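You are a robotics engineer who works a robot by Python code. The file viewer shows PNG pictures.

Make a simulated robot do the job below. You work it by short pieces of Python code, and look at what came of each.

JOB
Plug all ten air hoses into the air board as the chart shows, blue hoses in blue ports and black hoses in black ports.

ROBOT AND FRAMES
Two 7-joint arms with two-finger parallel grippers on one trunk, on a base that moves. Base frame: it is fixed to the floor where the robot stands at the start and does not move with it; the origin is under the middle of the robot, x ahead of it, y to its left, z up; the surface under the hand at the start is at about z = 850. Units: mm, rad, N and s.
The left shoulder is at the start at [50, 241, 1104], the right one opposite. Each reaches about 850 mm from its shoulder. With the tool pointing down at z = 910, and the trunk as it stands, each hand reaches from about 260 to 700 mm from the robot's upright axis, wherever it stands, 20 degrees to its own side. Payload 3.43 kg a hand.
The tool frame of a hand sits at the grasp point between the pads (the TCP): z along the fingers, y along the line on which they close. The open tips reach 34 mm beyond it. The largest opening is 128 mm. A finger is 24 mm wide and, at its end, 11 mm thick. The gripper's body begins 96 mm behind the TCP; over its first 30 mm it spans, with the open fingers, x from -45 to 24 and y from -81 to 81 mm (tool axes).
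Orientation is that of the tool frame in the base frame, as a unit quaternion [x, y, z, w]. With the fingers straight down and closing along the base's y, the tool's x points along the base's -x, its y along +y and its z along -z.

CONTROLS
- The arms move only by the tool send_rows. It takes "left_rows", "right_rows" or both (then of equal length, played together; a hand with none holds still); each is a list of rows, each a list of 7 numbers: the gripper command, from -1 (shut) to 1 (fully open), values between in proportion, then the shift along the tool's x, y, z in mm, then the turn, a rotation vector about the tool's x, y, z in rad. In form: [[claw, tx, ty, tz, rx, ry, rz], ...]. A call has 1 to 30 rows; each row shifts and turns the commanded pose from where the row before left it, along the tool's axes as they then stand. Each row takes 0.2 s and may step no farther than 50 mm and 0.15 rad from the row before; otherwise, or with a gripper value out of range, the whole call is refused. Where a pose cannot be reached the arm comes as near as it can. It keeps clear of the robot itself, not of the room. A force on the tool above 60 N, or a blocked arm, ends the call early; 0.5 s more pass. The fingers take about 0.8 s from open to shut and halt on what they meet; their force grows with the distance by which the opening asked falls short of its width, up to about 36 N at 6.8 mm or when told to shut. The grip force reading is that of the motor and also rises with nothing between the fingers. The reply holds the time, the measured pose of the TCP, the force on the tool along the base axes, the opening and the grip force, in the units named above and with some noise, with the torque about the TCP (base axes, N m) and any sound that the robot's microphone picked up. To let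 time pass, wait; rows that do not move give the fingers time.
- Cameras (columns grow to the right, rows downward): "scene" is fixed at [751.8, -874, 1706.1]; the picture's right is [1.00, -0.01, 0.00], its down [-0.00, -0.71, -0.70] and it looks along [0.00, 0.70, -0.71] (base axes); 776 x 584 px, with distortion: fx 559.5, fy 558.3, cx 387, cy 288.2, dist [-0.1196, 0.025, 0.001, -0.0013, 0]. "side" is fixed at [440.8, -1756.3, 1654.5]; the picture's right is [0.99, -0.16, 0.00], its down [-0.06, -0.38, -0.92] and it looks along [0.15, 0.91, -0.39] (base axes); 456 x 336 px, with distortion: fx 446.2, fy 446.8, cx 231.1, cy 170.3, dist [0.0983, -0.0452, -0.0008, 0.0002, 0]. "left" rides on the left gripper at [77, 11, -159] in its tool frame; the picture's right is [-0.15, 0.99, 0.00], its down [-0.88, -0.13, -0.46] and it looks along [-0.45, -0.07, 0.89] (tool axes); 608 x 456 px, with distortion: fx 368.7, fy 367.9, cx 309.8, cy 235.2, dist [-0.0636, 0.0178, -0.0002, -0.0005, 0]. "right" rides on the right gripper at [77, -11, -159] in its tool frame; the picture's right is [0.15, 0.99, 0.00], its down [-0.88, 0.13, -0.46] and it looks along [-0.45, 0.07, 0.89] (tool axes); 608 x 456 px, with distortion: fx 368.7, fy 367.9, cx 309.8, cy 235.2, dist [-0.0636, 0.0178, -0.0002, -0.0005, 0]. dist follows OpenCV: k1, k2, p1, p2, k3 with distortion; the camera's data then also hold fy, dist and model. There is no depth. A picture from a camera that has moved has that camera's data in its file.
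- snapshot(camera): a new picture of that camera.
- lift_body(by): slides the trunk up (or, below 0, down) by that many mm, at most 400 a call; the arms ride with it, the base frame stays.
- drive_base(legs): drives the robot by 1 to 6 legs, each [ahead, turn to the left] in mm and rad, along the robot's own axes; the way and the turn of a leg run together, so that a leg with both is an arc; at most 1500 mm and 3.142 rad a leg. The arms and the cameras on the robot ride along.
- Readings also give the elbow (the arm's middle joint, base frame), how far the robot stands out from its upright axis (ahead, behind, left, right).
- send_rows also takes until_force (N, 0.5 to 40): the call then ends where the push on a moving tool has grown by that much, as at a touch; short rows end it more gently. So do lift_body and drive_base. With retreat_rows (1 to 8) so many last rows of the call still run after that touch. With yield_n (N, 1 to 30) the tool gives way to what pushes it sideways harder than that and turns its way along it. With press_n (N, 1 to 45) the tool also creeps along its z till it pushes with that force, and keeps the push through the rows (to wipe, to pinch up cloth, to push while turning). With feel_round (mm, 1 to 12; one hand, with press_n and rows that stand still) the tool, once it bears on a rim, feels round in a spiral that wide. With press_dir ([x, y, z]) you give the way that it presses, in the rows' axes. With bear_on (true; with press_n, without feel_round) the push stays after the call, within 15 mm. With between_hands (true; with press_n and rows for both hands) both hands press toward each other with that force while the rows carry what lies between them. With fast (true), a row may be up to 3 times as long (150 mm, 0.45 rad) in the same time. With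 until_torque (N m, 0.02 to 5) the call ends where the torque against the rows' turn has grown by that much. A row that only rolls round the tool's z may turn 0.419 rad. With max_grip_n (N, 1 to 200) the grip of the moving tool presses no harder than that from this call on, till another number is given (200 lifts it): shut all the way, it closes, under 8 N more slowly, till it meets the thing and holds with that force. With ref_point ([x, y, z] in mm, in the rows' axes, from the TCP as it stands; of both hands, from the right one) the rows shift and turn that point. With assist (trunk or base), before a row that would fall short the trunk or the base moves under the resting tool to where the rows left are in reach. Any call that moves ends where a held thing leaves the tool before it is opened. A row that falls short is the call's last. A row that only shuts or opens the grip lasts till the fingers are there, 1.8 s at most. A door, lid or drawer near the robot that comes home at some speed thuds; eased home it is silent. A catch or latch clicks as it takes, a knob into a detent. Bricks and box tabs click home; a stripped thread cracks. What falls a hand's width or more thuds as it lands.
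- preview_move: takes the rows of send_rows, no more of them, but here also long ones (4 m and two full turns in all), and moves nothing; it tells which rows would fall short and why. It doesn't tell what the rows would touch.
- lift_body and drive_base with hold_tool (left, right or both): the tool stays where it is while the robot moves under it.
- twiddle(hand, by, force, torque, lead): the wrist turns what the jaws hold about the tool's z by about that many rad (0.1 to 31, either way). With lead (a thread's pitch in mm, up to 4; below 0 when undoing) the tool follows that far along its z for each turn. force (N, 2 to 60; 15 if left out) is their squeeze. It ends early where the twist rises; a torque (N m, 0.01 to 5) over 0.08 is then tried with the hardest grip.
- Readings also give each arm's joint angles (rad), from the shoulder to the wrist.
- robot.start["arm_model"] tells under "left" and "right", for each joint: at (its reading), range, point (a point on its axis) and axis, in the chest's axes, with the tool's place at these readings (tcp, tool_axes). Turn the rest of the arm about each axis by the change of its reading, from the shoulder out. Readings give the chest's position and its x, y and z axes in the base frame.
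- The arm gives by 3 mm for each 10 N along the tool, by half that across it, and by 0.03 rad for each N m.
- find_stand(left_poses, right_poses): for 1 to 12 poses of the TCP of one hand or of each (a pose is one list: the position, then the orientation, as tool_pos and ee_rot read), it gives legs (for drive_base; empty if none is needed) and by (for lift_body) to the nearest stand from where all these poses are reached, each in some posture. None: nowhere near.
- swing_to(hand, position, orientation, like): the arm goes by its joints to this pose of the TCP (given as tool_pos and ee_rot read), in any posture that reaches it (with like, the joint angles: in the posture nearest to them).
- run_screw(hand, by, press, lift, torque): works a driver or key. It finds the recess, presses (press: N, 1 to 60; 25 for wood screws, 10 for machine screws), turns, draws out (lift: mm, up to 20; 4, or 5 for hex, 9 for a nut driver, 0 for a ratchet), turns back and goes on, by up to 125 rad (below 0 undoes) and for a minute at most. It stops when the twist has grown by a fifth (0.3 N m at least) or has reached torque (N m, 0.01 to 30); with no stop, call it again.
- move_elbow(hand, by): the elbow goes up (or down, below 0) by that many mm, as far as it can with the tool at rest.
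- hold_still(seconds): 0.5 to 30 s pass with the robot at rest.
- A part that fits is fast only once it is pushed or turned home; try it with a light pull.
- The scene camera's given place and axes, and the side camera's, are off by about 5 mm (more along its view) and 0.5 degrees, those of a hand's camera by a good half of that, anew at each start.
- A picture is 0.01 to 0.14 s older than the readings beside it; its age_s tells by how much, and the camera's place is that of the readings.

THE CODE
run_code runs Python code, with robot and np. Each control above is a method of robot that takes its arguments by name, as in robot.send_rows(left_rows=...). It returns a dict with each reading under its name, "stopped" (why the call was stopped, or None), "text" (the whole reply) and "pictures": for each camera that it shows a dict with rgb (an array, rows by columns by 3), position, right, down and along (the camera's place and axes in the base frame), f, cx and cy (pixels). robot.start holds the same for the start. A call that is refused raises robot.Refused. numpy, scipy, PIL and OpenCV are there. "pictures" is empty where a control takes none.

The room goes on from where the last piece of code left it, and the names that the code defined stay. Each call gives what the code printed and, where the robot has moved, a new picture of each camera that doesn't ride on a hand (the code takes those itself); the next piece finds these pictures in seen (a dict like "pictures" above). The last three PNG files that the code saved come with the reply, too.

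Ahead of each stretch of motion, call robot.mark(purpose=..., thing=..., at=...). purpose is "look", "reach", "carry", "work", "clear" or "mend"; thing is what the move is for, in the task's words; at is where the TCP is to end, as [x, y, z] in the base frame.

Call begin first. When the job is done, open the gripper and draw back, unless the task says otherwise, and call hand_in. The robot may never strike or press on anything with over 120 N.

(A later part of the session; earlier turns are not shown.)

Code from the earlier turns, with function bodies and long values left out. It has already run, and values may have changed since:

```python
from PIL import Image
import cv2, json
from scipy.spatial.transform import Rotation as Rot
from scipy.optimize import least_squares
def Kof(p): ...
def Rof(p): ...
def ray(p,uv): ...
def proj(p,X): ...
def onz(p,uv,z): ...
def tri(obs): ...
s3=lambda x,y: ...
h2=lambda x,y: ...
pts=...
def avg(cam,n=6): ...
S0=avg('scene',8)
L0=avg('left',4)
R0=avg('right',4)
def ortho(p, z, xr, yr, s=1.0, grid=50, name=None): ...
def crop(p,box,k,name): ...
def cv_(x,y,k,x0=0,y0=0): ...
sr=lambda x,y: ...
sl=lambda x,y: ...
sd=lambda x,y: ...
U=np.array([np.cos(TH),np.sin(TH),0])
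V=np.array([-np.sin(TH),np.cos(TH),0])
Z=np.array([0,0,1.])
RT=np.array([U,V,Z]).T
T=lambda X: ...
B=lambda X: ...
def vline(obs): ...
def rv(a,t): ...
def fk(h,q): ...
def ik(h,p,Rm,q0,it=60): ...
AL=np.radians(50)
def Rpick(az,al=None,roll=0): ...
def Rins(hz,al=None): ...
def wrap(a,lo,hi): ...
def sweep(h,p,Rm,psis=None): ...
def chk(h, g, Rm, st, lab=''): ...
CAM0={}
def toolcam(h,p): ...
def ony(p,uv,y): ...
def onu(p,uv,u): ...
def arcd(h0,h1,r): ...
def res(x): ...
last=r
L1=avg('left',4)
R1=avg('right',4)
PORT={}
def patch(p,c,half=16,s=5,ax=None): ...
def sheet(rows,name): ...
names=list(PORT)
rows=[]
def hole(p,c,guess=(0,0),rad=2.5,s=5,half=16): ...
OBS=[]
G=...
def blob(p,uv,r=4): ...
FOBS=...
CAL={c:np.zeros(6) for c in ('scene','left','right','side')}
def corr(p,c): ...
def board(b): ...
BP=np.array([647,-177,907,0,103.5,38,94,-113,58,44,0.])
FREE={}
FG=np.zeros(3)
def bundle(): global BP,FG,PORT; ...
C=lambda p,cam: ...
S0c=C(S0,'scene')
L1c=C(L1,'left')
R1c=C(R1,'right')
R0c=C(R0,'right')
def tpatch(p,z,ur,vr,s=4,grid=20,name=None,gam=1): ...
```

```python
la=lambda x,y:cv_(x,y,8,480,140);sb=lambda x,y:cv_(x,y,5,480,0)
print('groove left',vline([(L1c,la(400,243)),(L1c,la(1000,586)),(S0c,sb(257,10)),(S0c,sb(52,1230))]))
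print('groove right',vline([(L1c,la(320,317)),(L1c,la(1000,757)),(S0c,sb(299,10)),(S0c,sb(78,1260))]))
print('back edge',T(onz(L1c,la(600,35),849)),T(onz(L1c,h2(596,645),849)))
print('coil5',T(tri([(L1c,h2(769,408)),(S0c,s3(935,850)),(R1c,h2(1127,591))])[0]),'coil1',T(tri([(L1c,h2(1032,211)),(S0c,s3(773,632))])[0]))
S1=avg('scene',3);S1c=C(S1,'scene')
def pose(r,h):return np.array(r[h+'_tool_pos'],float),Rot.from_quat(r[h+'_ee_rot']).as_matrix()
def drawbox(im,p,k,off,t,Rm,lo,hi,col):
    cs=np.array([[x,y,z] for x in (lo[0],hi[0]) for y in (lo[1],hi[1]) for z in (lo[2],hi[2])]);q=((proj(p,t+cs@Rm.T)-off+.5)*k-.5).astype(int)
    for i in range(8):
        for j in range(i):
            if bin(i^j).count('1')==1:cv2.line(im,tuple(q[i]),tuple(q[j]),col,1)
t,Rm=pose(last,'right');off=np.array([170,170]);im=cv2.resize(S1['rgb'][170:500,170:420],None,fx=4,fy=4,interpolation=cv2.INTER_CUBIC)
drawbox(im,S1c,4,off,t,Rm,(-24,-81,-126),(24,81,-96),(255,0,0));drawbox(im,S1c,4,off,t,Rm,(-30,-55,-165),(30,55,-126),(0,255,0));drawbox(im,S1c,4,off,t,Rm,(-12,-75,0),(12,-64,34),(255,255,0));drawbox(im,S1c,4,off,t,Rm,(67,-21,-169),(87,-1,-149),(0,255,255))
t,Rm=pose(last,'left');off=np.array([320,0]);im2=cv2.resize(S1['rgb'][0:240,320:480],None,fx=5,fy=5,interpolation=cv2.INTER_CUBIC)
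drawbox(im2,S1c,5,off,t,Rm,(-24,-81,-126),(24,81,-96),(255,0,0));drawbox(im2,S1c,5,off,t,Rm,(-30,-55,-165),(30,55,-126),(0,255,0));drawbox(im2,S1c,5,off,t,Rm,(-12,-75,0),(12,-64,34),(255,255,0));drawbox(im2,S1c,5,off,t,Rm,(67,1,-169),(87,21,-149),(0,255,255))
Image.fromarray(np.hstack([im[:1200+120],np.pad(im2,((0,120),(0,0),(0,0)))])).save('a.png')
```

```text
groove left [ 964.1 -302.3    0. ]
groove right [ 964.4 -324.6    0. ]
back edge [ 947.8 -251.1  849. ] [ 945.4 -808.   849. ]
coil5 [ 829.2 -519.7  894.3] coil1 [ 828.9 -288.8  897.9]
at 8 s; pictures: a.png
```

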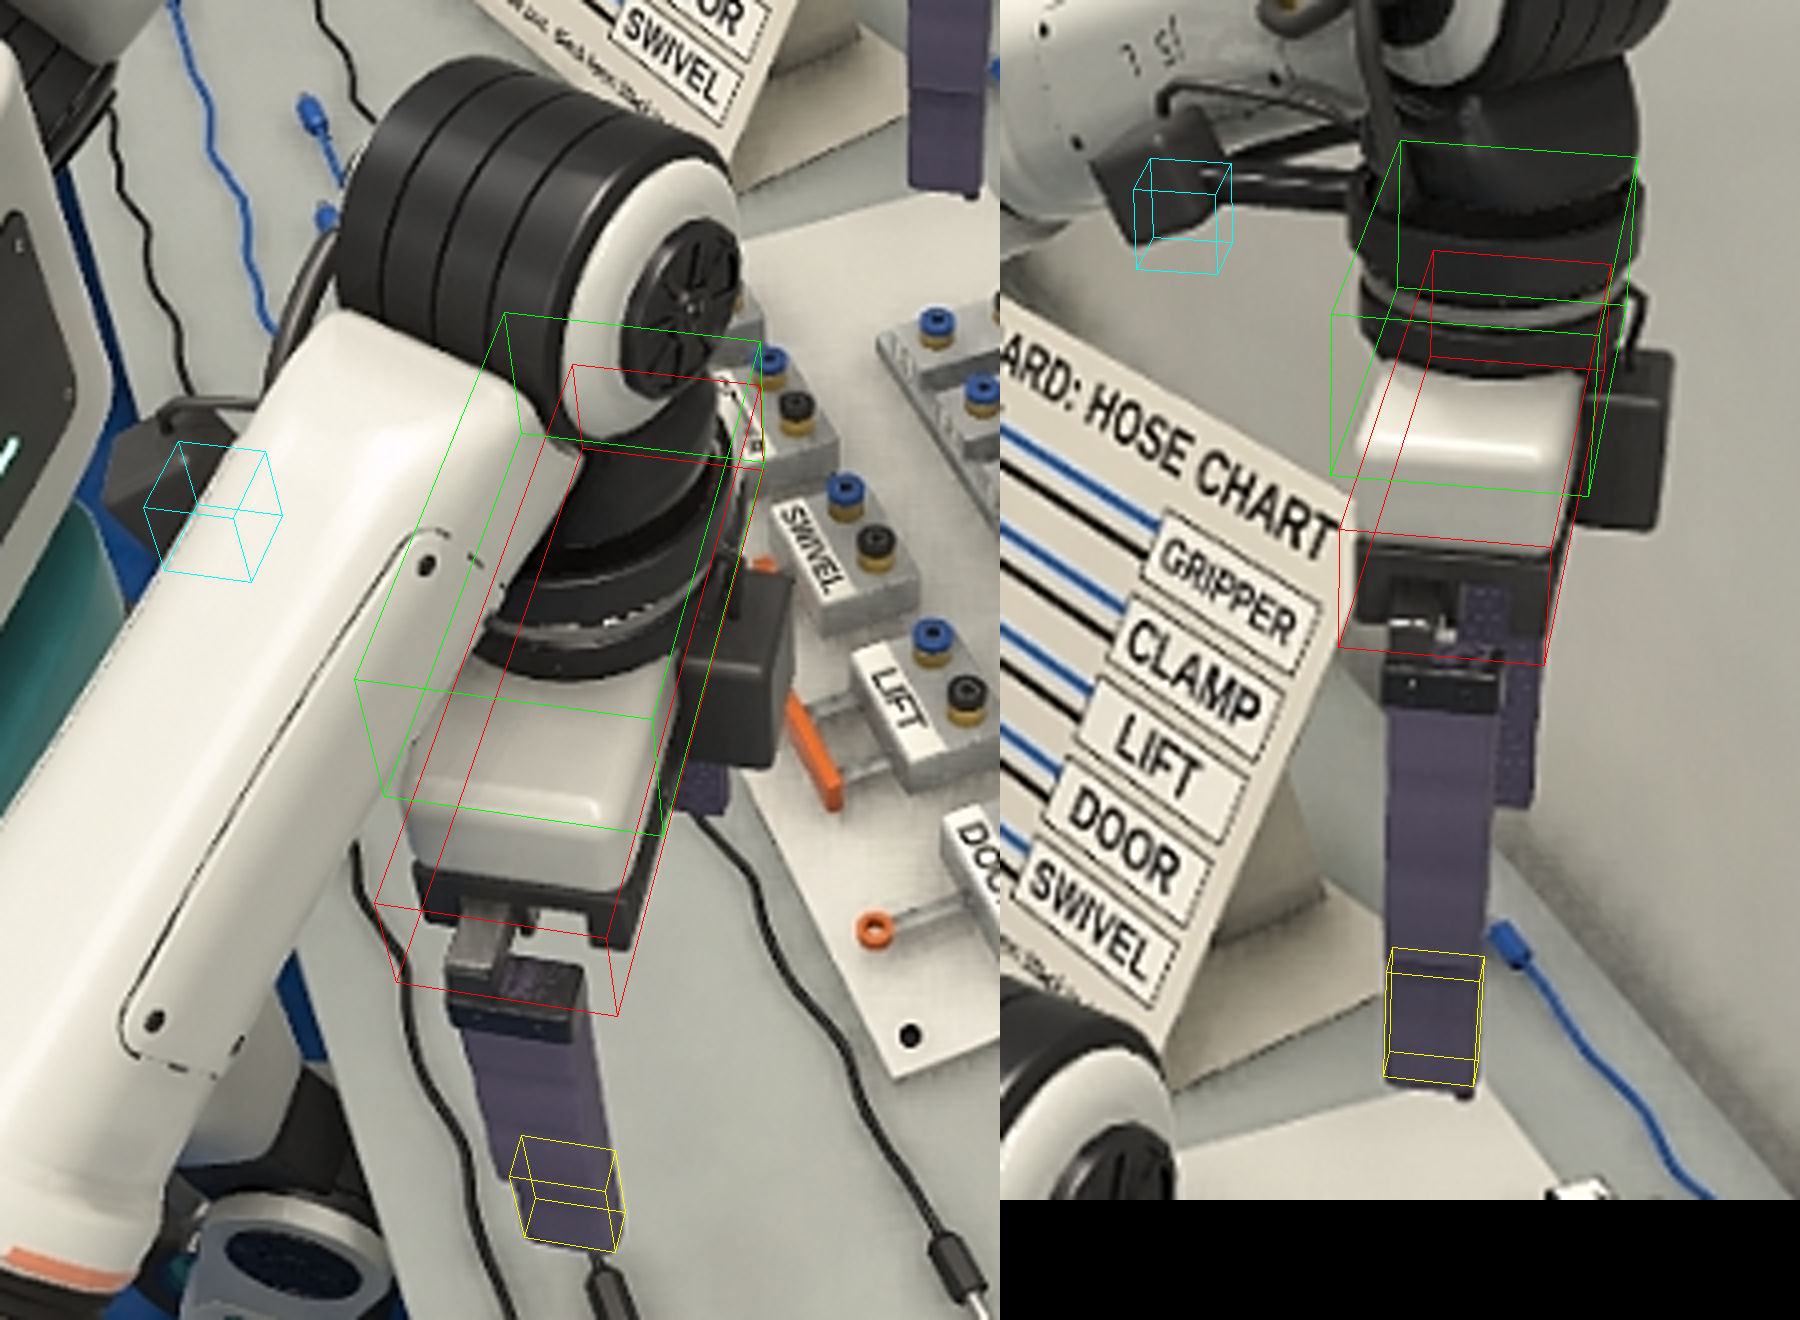

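```python
ZP=855.5 # plug axis height on the table
def geom(al,hgt=5.8,sf=14.5):
    pt=np.array([np.cos(al),0,np.sin(al)]);nt=np.array([np.sin(al),0,-np.cos(al)])
    return np.array([-12,0,34.])+hgt*nt+sf*pt,pt,nt
LOG=[]
def upd(r):
    global last
    if 'left_tool_pos' in r: last=r
    return r
def campose(h,p):
    t,Rc=CAM0[h];Rm=Rof(p)@Rc.T;return T(p['position']-Rm@t),RT.T@Rm
def readpose(h,r=None):
    t,Rm=pose(r or last,h);return T(t),RT.T@Rm
def fkpose(h,r=None):
    r=r or last;x,Rr,P,A=fk(h,r[h+'_joint angles']);Rc=np.array(r['chest axes']).T
    return T(Rc@x+r['chest position']),RT.T@Rc@Rr
def snap(h,n=2):
    return avg(h,n)
def cur(h):
    a=campose(h,robot.snapshot(camera=h)['pictures'][h]);b=readpose(h)
    return (a[0]+b[0])/2,a[1]
claw=lambda mm:float(np.clip(mm/64-1,-1,1))
def mkpath(start,c0,wps,win=2.5,wmax=0.135):
    """wps: (pos,R,claw,mm per row). FIR-smoothed, returns list of (pos,R,claw)"""
    N=20;P=[start[0]];Q=[Rot.from_matrix(start[1]).as_quat()];Cc=[c0];p0,R0_,cc=start[0],start[1],c0
    for p,Rm,c,v in wps:
        p=np.array(p,float);w=Rot.from_matrix(R0_.T@Rm).as_rotvec();n=max(1,int(np.ceil(N*max(np.linalg.norm(p-p0)/v,np.linalg.norm(w)/wmax))))
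        for i in range(1,n+1):
            s=i/n;P.append(p0+(p-p0)*s);q=Rot.from_matrix(R0_@Rot.from_rotvec(w*s).as_matrix()).as_quat();Q.append(q*np.sign(q@Q[-1]));Cc.append(cc+(c-cc)*s)
        p0,R0_,cc=p,Rm,c
    A=np.c_[np.array(P),np.array(Q),Cc];k=max(1,int(win*N))
    A=np.r_[np.repeat(A[:1],k-1,0),A,np.repeat(A[-1:],k-1,0)];cs=np.cumsum(np.r_[A[:1]*0,A],0);A=(cs[k:]-cs[:-k])/k
    n=int(np.ceil((len(A)-1)/N));idx=np.round(np.arange(1,n+1)*(len(A)-1)/n).astype(int)
    return [(A[i,:3],Rot.from_quat(A[i,3:7]).as_matrix(),float(np.clip(A[i,7],-1,1))) for i in idx]
def torows(start,path):
    rows=[];p0,R0_=start
    for p,Rm,c in path:
        rows.append([c]+[float(a) for a in R0_.T@(p-p0)]+[float(a) for a in Rot.from_matrix(R0_.T@Rm).as_rotvec()]);p0,R0_=p,Rm
    return rows
CL={'left':1.,'right':1.}
def plan(h,wps,start=None,**k):
    s=start or cur(h);pa=mkpath(s,CL[h],wps,**k);return torows(s,pa)
def brief(r):
    print('t',r['time'],'stopped',r['stopped'],[l for l in r['text'].split('\n') if not l.split(':')[0].startswith(('left_','right_','time','trunk','robot x','stands','chest'))])
    for h in ('left','right'):
        print(' ',h,readpose(h,r)[0],'F',T(r[h+'_force']),'open',r[h+'_opening'],'grip',r[h+'_grip_force'],'q',np.round(r[h+'_joint angles'],2).tolist(),'elb',T(r[h+'_elbow']))
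def send(left=None,right=None,**k):
    if left is not None and right is not None:
        n=max(len(left),len(right));left=left+[[left[-1][0]]+[0.]*6]*(n-len(left));right=right+[[right[-1][0]]+[0.]*6]*(n-len(right))
    n=len(left if left is not None else right)
    for i in range(0,n,30):
        a={}
        if left is not None:a['left_rows']=left[i:i+30];CL['left']=left[i:i+30][-1][0]
        if right is not None:a['right_rows']=right[i:i+30];CL['right']=right[i:i+30][-1][0]
        r=upd(robot.send_rows(**a,**k))
        if r['stopped']:break
    brief(r);return r
def prev(h,rows):
    if len(rows)>30:
        # merge pairs for the preview
        p=np.zeros(3);Rm=np.eye(3);pa=[]
        for w in rows:p=p+Rm@w[1:4];Rm=Rm@Rot.from_rotvec(w[4:]).as_matrix();pa.append((p,Rm,w[0]))
        rows=torows((np.zeros(3),np.eye(3)),[pa[i] for i in np.round(np.linspace(0,len(pa)-1,30)).astype(int)])
    r=robot.preview_move(**{h+'_rows':rows});print(len(rows),'rows:',r['text']);return r
def grasp_pose(face,az,al=None,hgt=5.8,sf=14.5):
    al=AL if al is None else al;Rm=Rpick(az,al);F,pt,nt=geom(al,hgt,sf);return np.array(face,float)-Rm@F,Rm
for h in ('left','right'):print(campose(h,L1 if h=='left' else R1)[0],readpose(h)[0],fkpose(h)[0])
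az=282;mid=np.array([909.3,-519.5+13,ZP]);pd=np.array([np.cos(np.radians(az)),np.sin(np.radians(az)),0])
gp,gR=grasp_pose(mid+13.5*pd,az);pre=gp-gR[:,2]*20+Z*25
s=cur('left');print(s[0],gp,pre)
rows=plan('left',[(pre+[-25,25,70],gR,claw(32),45),(pre,gR,claw(32),30)]);r=prev('left',rows);print(r.keys())
```

```text
[ 645.1 -516.1 1279. ] [ 645.7 -513.6 1278.6] [ 645.2 -515.  1280.7]
[ 419.6 -775.8 1196.7] [ 421.2 -776.5 1197.9] [ 421.4 -777.7 1199.6]
[ 645.4 -514.8 1278.8] [ 905.3 -487.6  880.7] [ 902.1 -472.6  918.6]
24 rows: every row is in reach
dict_keys(['stopped', 'text', 'every row is in reach', 'pictures'])
at 8 s; pictures: scene, side
```

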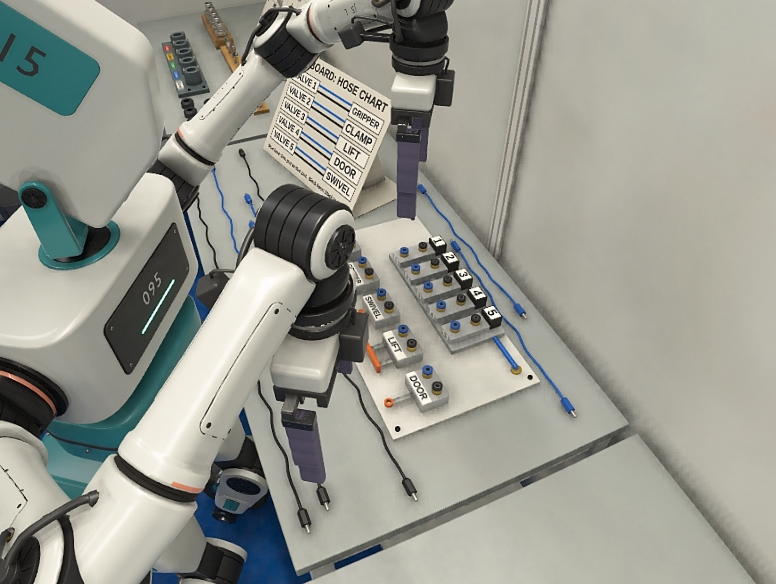

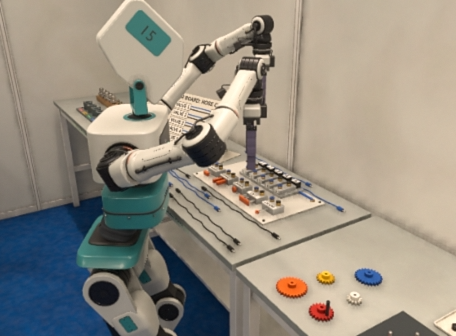

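```python
def hull(c):
    o=(c+1)*32
    P=[[x,s*(o+11),34] for x in (-12,12) for s in (-1,1)]+[[x,s*o,34] for x in (-12,12) for s in (-1,1)]+[[x,s*(o+17),-96] for x in (-15,15) for s in (-1,1)]
    P+=[[x,y,z] for x in (-26,26) for y in (-62,62) for z in (-104,-150)]+[[-46,y,z] for y in (-22,22) for z in (-110,-160)]+[[x,y,z] for x in (62,102) for y in (-28,28) for z in (-148,-190)]
    P+=[np.array([0,0,-236])+56*np.array(d)/np.linalg.norm(d) for d in [(a,b,c_) for a in (-1,0,1) for b in (-1,0,1) for c_ in (-1,0,1) if (a,b,c_)!=(0,0,0)]]
    return np.array(P,float)
CH=np.array([[682,-115,850],[574,312,850],[720,328,1122],[824,-78,1124],[866,-56,850],[758,370,850]],float)
from scipy.spatial import ConvexHull
CHE=ConvexHull(CH).equations
def clear(start,rows):
    p,Rm=start;mu=0;mz=1e9;mc=1e9
    for w in rows:
        p=p+Rm@w[1:4];Rm=Rm@Rot.from_rotvec(w[4:]).as_matrix();H=p+hull(w[0])@Rm.T
        mu=max(mu,H[:,0].max());mz=min(mz,H[:,2].min());mc=min(mc,(H@CHE[:,:3].T+CHE[:,3]).max(1).min())
    print('max u %.0f min z %.1f chart %.0f'%(mu,mz,mc))
clear(s,rows)
robot.mark(purpose='reach',thing='blue air hose behind the air board',at=B(gp).tolist())
r=send(left=rows)
pL=snap('left');print(campose('left',pL)[0],readpose('left')[0],fkpose('left')[0],pre, Rot.from_matrix(gR.T@campose('left',pL)[1]).as_rotvec()*1000)
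def show(p,name='h.png',k=2):Image.fromarray(p['rgb']).resize((p['rgb'].shape[1]*k,p['rgb'].shape[0]*k),Image.BICUBIC).save(name)
show(pL);tpatch(C(pL,'left'),ZP,(860,960),(-560,-440),8,10,'t.png');
```

```text
max u 950 min z 887.6 chart 138
t 13.9 stopped None ["left joints allow a turn about the tool's z of: [1.745, -4.538]"]
  left [ 901.  -470.2  918.7] F [-0.2  0.1 -0.4] open 31.6 grip 0.2 q [1.58, 0.94, -2.04, 0.97, -0.36, 0.76, -1.37] elb [ 610.6 -163.3 1172.5]
  right [ 421.5 -776.6 1197.7] F [ 0.  -0.4 -0.1] open 128.0 grip 0.0 q [2.01, 0.52, -1.34, 1.57, -1.16, 2.0, -1.96] elb [ 192.3 -917.6 1300.3]
[ 899.7 -472.7  920.5] [ 901.  -470.2  918.7] [ 900.5 -470.4  919.7] [ 902.1 -472.6  918.6] [ 3.8  3.8 -1.2]
at 14 s; pictures: scene, side, h.png, t.png
```

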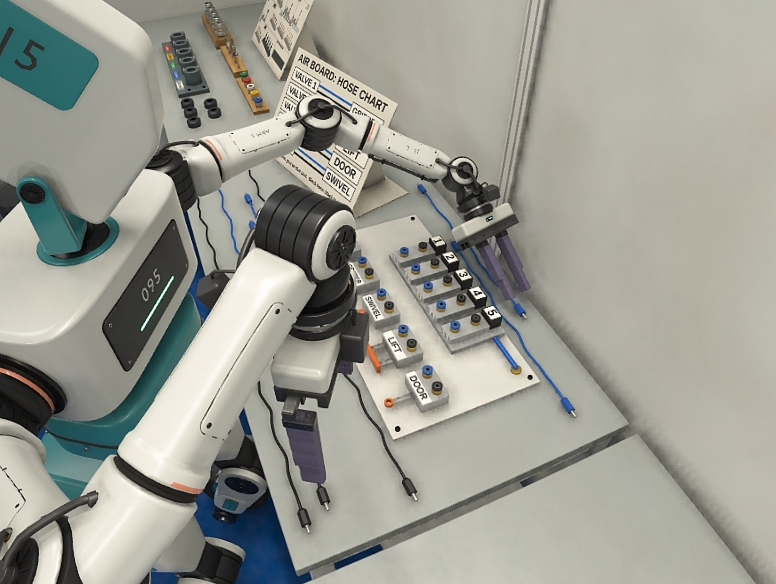

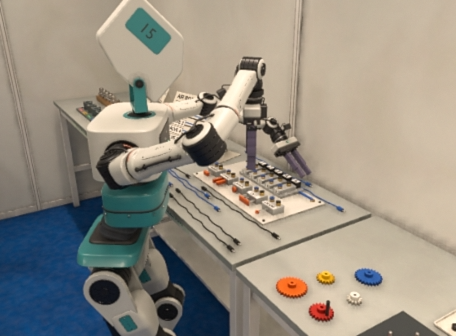

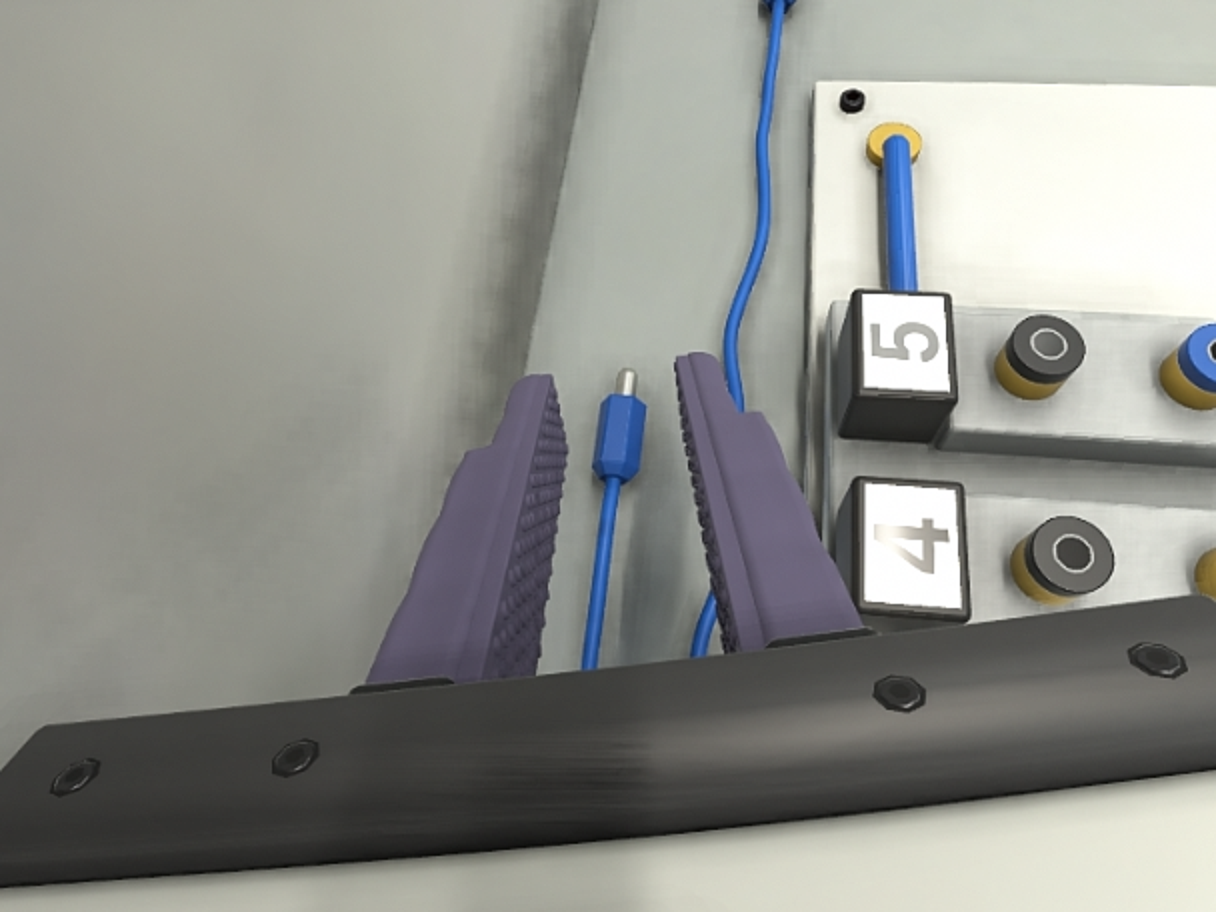

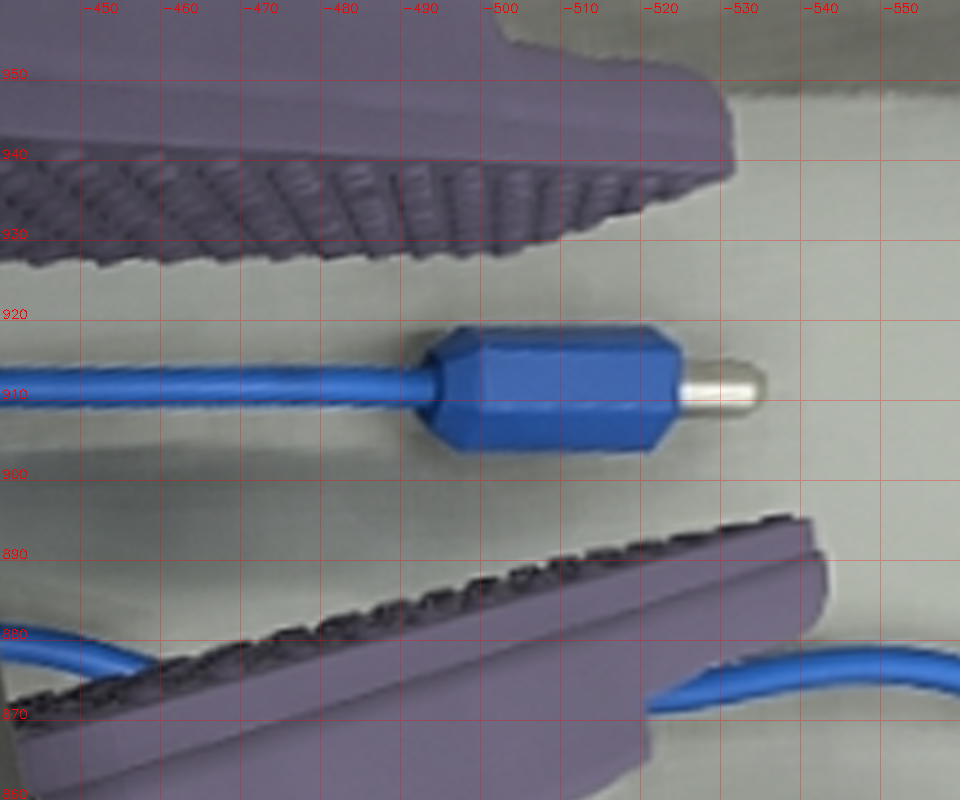

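```python
STAT=[]
def fused(h,p):
    a=campose(h,p);b=readpose(h);c=fkpose(h)
    STAT.append((h,(a[0]-b[0])@a[1],(c[0]-b[0])@a[1],Rot.from_matrix(b[1].T@a[1]).as_rotvec()*1000,Rot.from_matrix(b[1].T@c[1]).as_rotvec()*1000))
    return (a[0]+b[0]+c[0])/3,Rot.from_matrix(np.array([a[1],b[1],c[1]])).mean().as_matrix()
def withpose(h,p,t,Rm):
    q=dict(p);tc,Rc=CAM0[h];q['position']=B(t+Rm@tc);q['right'],q['down'],q['along']=(RT@Rm@Rc).T;q['tool']=(t,Rm);q['h']=h;return q
def look(h,n=2):
    p=avg(h,n);t,Rm=fused(h,p);return withpose(h,p,t,Rm)
def cur(h):
    return fused(h,robot.snapshot(camera=h)['pictures'][h])
RH=7.5
def plugpts(face,d,up,roll=0):
    d=d/np.linalg.norm(d);s=np.cross(up,d);s/=np.linalg.norm(s);n=np.cross(d,s);a=roll+np.arange(6)*np.pi/3
    ring=np.cos(a)[:,None]*s+np.sin(a)[:,None]*n;a2=np.arange(12)*np.pi/6;c=np.cos(a2)[:,None]*s+np.sin(a2)[:,None]*n
    body=np.r_[face+RH*ring,face-24*d+RH*ring,face-28*d+4*ring]
    pin=np.r_[face+3*c,face+11.3*d+3*c,face+13*d+1.5*c]
    return body,pin
def colscore(rgb,col):
    a=rgb.astype(float)
    if col=='B':
        return np.clip((a[...,2]-a[...,0]-55)/45,-1,1)
    g=a.mean(2);purple=np.clip((a[...,2]-a[...,1]-4)/5,0,1)
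    return np.clip((120-g)/35,-1,1)*(1-purple)
def polyscore(S,uv,off,k):
    h_=cv2.convexHull(np.round((((uv-off+.5)*k-.5))*16).astype(np.int32));m=np.zeros(S.shape,np.uint8);cv2.fillConvexPoly(m,h_,1,cv2.LINE_8,4);return (m*S).sum()/k/k
from scipy.optimize import minimize
dirv=lambda az,el=0:np.array([np.cos(np.radians(az))*np.cos(np.radians(el)),np.sin(np.radians(az))*np.cos(np.radians(el)),np.sin(np.radians(el))])
def overlay(q,sets,center,half=40,k=10,gam=0.8,marks=()):
    off=np.round(center-half).astype(int);pad=np.pad(q['rgb'],((200,200),(200,200),(0,0)))
    im=cv2.resize(pad[off[1]+200:off[1]+200+2*half,off[0]+200:off[0]+200+2*half],None,fx=k,fy=k,interpolation=cv2.INTER_CUBIC);im=(255*(im/255.)**gam).astype(np.uint8)
    for uv,col in sets:cv2.polylines(im,[cv2.convexHull(np.round((uv-off+.5)*k-.5).astype(np.int32))],True,col,1,cv2.LINE_AA)
    for uv,col in marks:cv2.drawMarker(im,tuple(np.round((uv-off+.5)*k-.5).astype(int)),col,cv2.MARKER_CROSS,10,1)
    return im
def fitplug(q,face,az,col,z=None,search=6,name='fit.png',half=36):
    z=ZP if z is None else z;face=np.array([face[0],face[1],z]);c0=face-13*dirv(az);cen=proj(q,B(c0));k=6
    off=np.round(cen-half-10).astype(int);n=2*half+20;pad=np.pad(colscore(q['rgb'],col),200,constant_values=-1)
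    S=cv2.resize(pad[off[1]+200:off[1]+200+n,off[0]+200:off[0]+200+n].astype(np.float32),None,fx=k,fy=k,interpolation=cv2.INTER_LINEAR)
    def f(x):
        d=dirv(az+x[2]*4);return -polyscore(S,proj(q,B(plugpts(c0+[x[0],x[1],0]+13*d,d,Z)[0])),off,k)
    g=np.arange(-search,search+.1,2);x0=min(([a,b,0] for a in g for b in g),key=f)
    for st_ in (1.5,.6):x0=minimize(f,x0,method='Nelder-Mead',options=dict(initial_simplex=np.r_[[x0],x0+st_*np.eye(3)],xatol=.03,fatol=.05)).x
    a2=az+x0[2]*4;F=c0+[x0[0],x0[1],0]+13*dirv(a2);b,pn=plugpts(F,dirv(a2),Z)
    im=overlay(q,[(proj(q,B(b)),(255,255,0)),(proj(q,B(pn)),(255,0,0))],proj(q,B(F-7*dirv(a2))),half,max(4,int(280/half)))
    if name:Image.fromarray(im).save(name)
    print('plug face',F,'az %.1f score %.0f'%(a2,-f(x0)));return F,a2
pL=look('left');qL=C(pL,'left');print(pL['tool'][0])
F,a2=fitplug(qL,(911,-521),270,'B')
for n in ('v5K','v4K'):print(n,hole(qL,PORT[n],(0,0),4)[1]-PORT[n])
```

```text
[ 900.4 -471.1  919.6]
plug face [ 911.6 -519.2  855.5] az 269.6 score 727
v5K [ 0.7 -0.8  0. ]
v4K [ 0.9 -0.5  0. ]
at 14 s; pictures: fit.png
```

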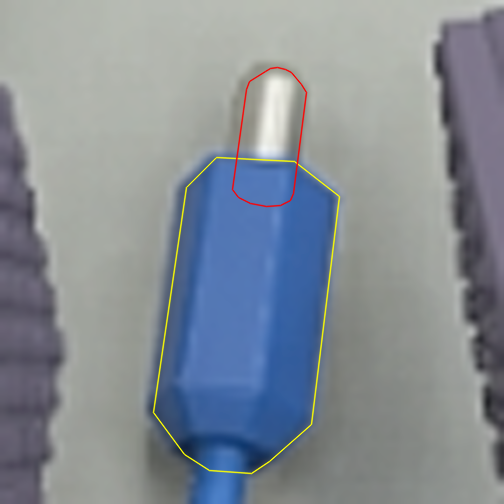

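```python
az=282;cen=F-15.5*dirv(a2);gp,gR=grasp_pose(cen+15.5*dirv(az),az)
s=pL['tool']
rows=plan('left',[(gp+Z*14,gR,claw(30),18),(gp+Z*3.5,gR,claw(30),9)],start=s,win=1.5);clear(s,rows)
r=send(left=rows)
dn=gR.T@(-Z)
r=send(left=[[claw(30)]+(0.8*dn).tolist()+[0,0,0]]*9,until_force=3)
def corner(t,Rm):return t+Rm@[-12,0,34]
pL=look('left');print(corner(*pL['tool']),gp,pL['tool'][0]);F,a2=fitplug(C(pL,'left'),F,a2,'B')
```

```text
max u 956 min z 853.2 chart 166
t 15.2 stopped None ["left joints allow a turn about the tool's z of: [1.745, -4.712]"]
  left [ 908.7 -487.1  885.6] F [-0.5 -0.4 -0.1] open 29.8 grip 0.1 q [1.46, 0.83, -1.97, 0.8, -0.3, 0.8, -1.45] elb [ 620.6 -193.3 1146.6]
  right [ 421.5 -776.4 1197.9] F [ 0.8  0.2 -0.4] open 128.0 grip 0.1 q [2.01, 0.52, -1.34, 1.57, -1.16, 2.0, -1.96] elb [ 192.3 -914.7 1304.7]
t 17.4 stopped stopped in row 8 (left hand): the force on the tool changed by as much as was asked; the commanded pose now lies on the row's line, as far along as the tool got ["left joints allow a turn about the tool's z of: [1.745, -4.712]", "stopped in row 8 (left hand): the force on the tool changed by as much as was asked; the commanded pose now lies on the row's line, as far along as the tool got"]
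  left [ 910.1 -485.9  881. ] F [ 0.   0.3 -0.4] open 29.8 grip 0.0 q [1.44, 0.83, -1.96, 0.78, -0.3, 0.8, -1.46] elb [ 618.2 -196.9 1147.6]
  right [ 421.4 -776.5 1197.8] F [-0.3 -0.1 -0.4] open 128.0 grip 0.1 q [2.01, 0.52, -1.34, 1.57, -1.16, 2.0, -1.96] elb [ 192.3 -914.7 1304.7]
[ 913.3 -505.1  849.9] [ 908.1 -486.8  880.7] [ 909.6 -487.1  881. ]
plug face [ 912.3 -519.1  855.5] az 270.9 score 514
at 17 s; pictures: scene, side, fit.png
```

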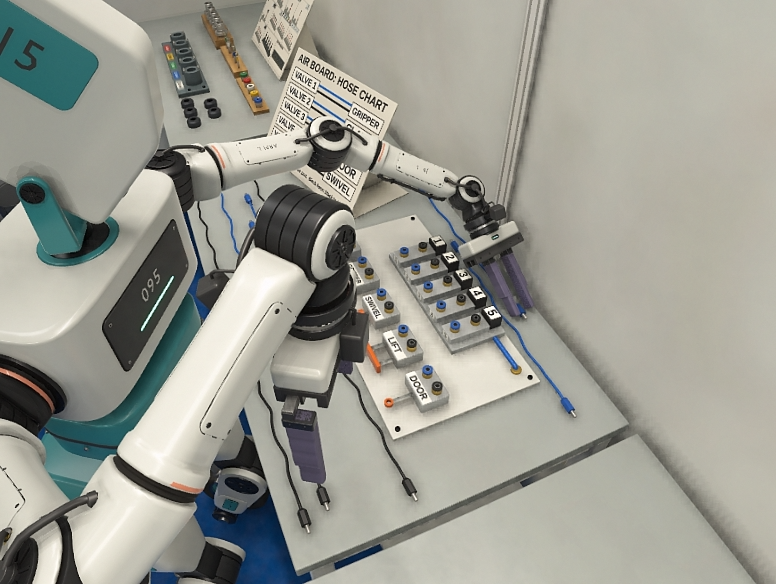

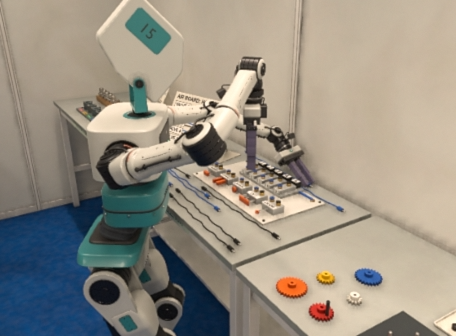

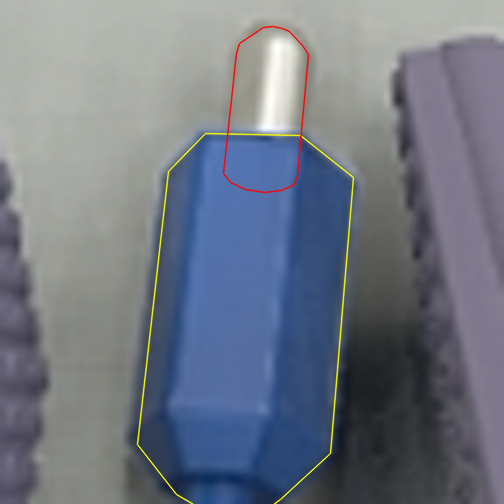

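```python
r=send(left=[[-1,0,0,0,0,0,0]])
pL=look('left');qL=C(pL,'left');t,Rm=pL['tool']
def inhand_view(p,F,pt,roll=0,name='fit.png',extra=(),half=50):
    h=p['h'];q=C(p,h);t,Rm=p['tool'];b,pn=plugpts(np.array(F,float),np.array(pt,float),np.array([pt[2],0,-pt[0]]),roll)
    w=lambda X:proj(q,B(t+np.atleast_2d(X)@Rm.T))
    im=overlay(q,[(w(b),(255,255,0)),(w(pn),(255,0,0))]+list(extra),w(F),half,int(450/half),0.7)
    if name:Image.fromarray(im).save(name)
    return im
F0,pt,nt=geom(AL);inhand_view(pL,F0,pt);print(corner(t,Rm))
```

```text
t 18.1 stopped None ["left joints allow a turn about the tool's z of: [1.745, -4.712]"]
  left [ 909.4 -488.3  880.9] F [0.  1.1 0.2] open 14.4 grip 35.9 q [1.44, 0.83, -1.96, 0.79, -0.3, 0.8, -1.46] elb [ 618.2 -196.9 1147.6]
  right [ 421.5 -776.4 1197.9] F [ 0.1 -0.5  0.2] open 128.0 grip 0.1 q [2.01, 0.52, -1.34, 1.57, -1.16, 2.0, -1.96] elb [ 192.3 -914.7 1304.7]
[ 912.3 -506.   850.1]
at 18 s; pictures: scene, side, fit.png
```

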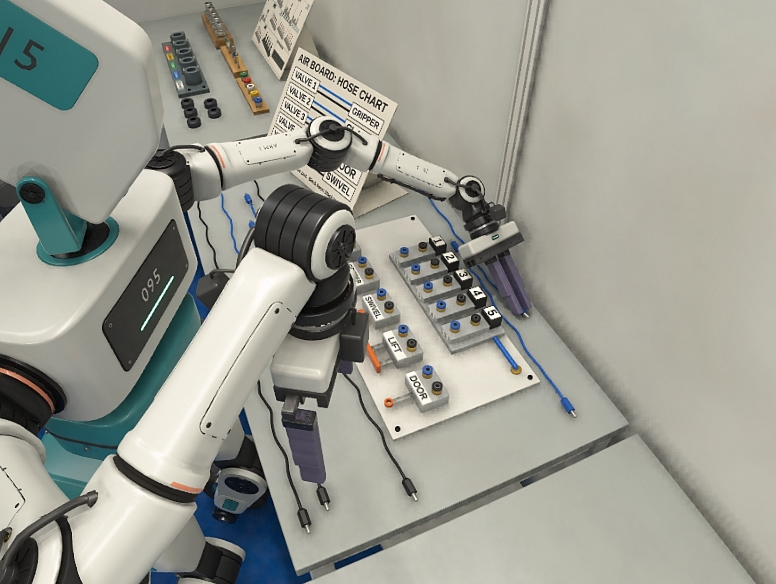

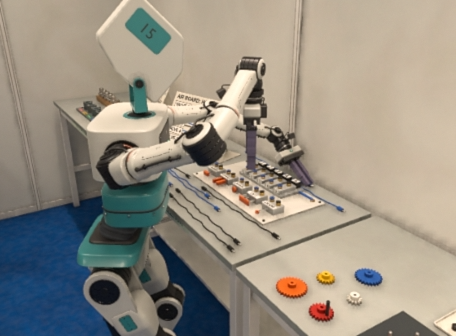

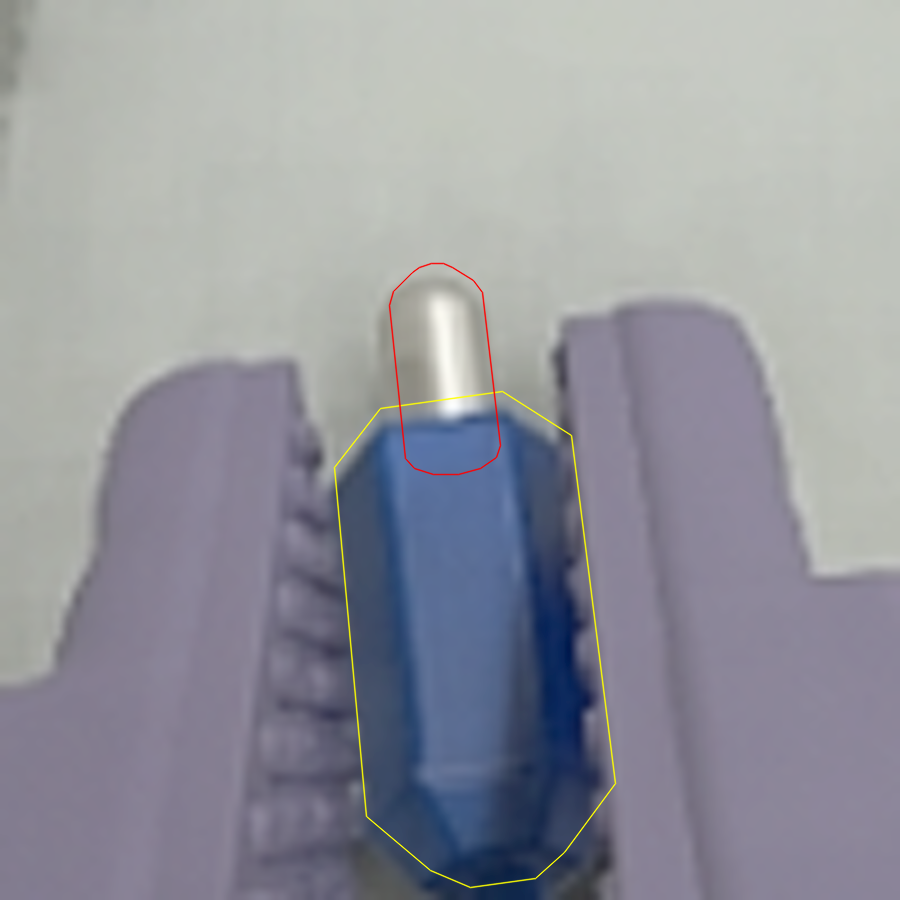

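```python
def slerp(A_,B_,s):return A_@Rot.from_rotvec(Rot.from_matrix(A_.T@B_).as_rotvec()*s).as_matrix()
s=pL['tool'];Ri=Rins(180)
print(np.linalg.norm(Rot.from_matrix(s[1].T@Ri).as_rotvec()))
rows=plan('left',[(s[0]+[-5,0,35],s[1],-1,20),(np.array([835,-510,1020.]),slerp(s[1],Ri,.4),-1,30)],start=s,win=2);clear(s,rows);prev('left',rows)
robot.mark(purpose='carry',thing='blue air hose',at=B([835,-510,1020.]).tolist())
r=send(left=rows)
pL=look('left');F0,pt,nt=geom(AL,5.8,13.2);inhand_view(pL,F0,pt);show(pL)
S=avg('scene',2);crop(S,(330,100,600,400),4,'s.png')
```

```text
2.2168829437641233
max u 956 min z 854.6 chart 183
11 rows: every row is in reach
t 20.8 stopped None ["left joints allow a turn about the tool's z of: [1.745, -4.363]"]
  left [ 835.4 -509.1 1019.8] F [ 0.5 -0.4 -0.3] open 14.4 grip 35.9 q [2.02, 0.84, -2.14, 1.34, -1.14, 0.99, -1.18] elb [ 603.1 -181.7 1266. ]
  right [ 421.4 -776.7 1197.5] F [ 0.1 -0.2  0.1] open 128.0 grip 0.1 q [2.0, 0.52, -1.34, 1.57, -1.16, 2.0, -1.96] elb [ 192.3 -914.7 1304.7]
at 21 s; pictures: scene, side, fit.png, h.png, s.png
```

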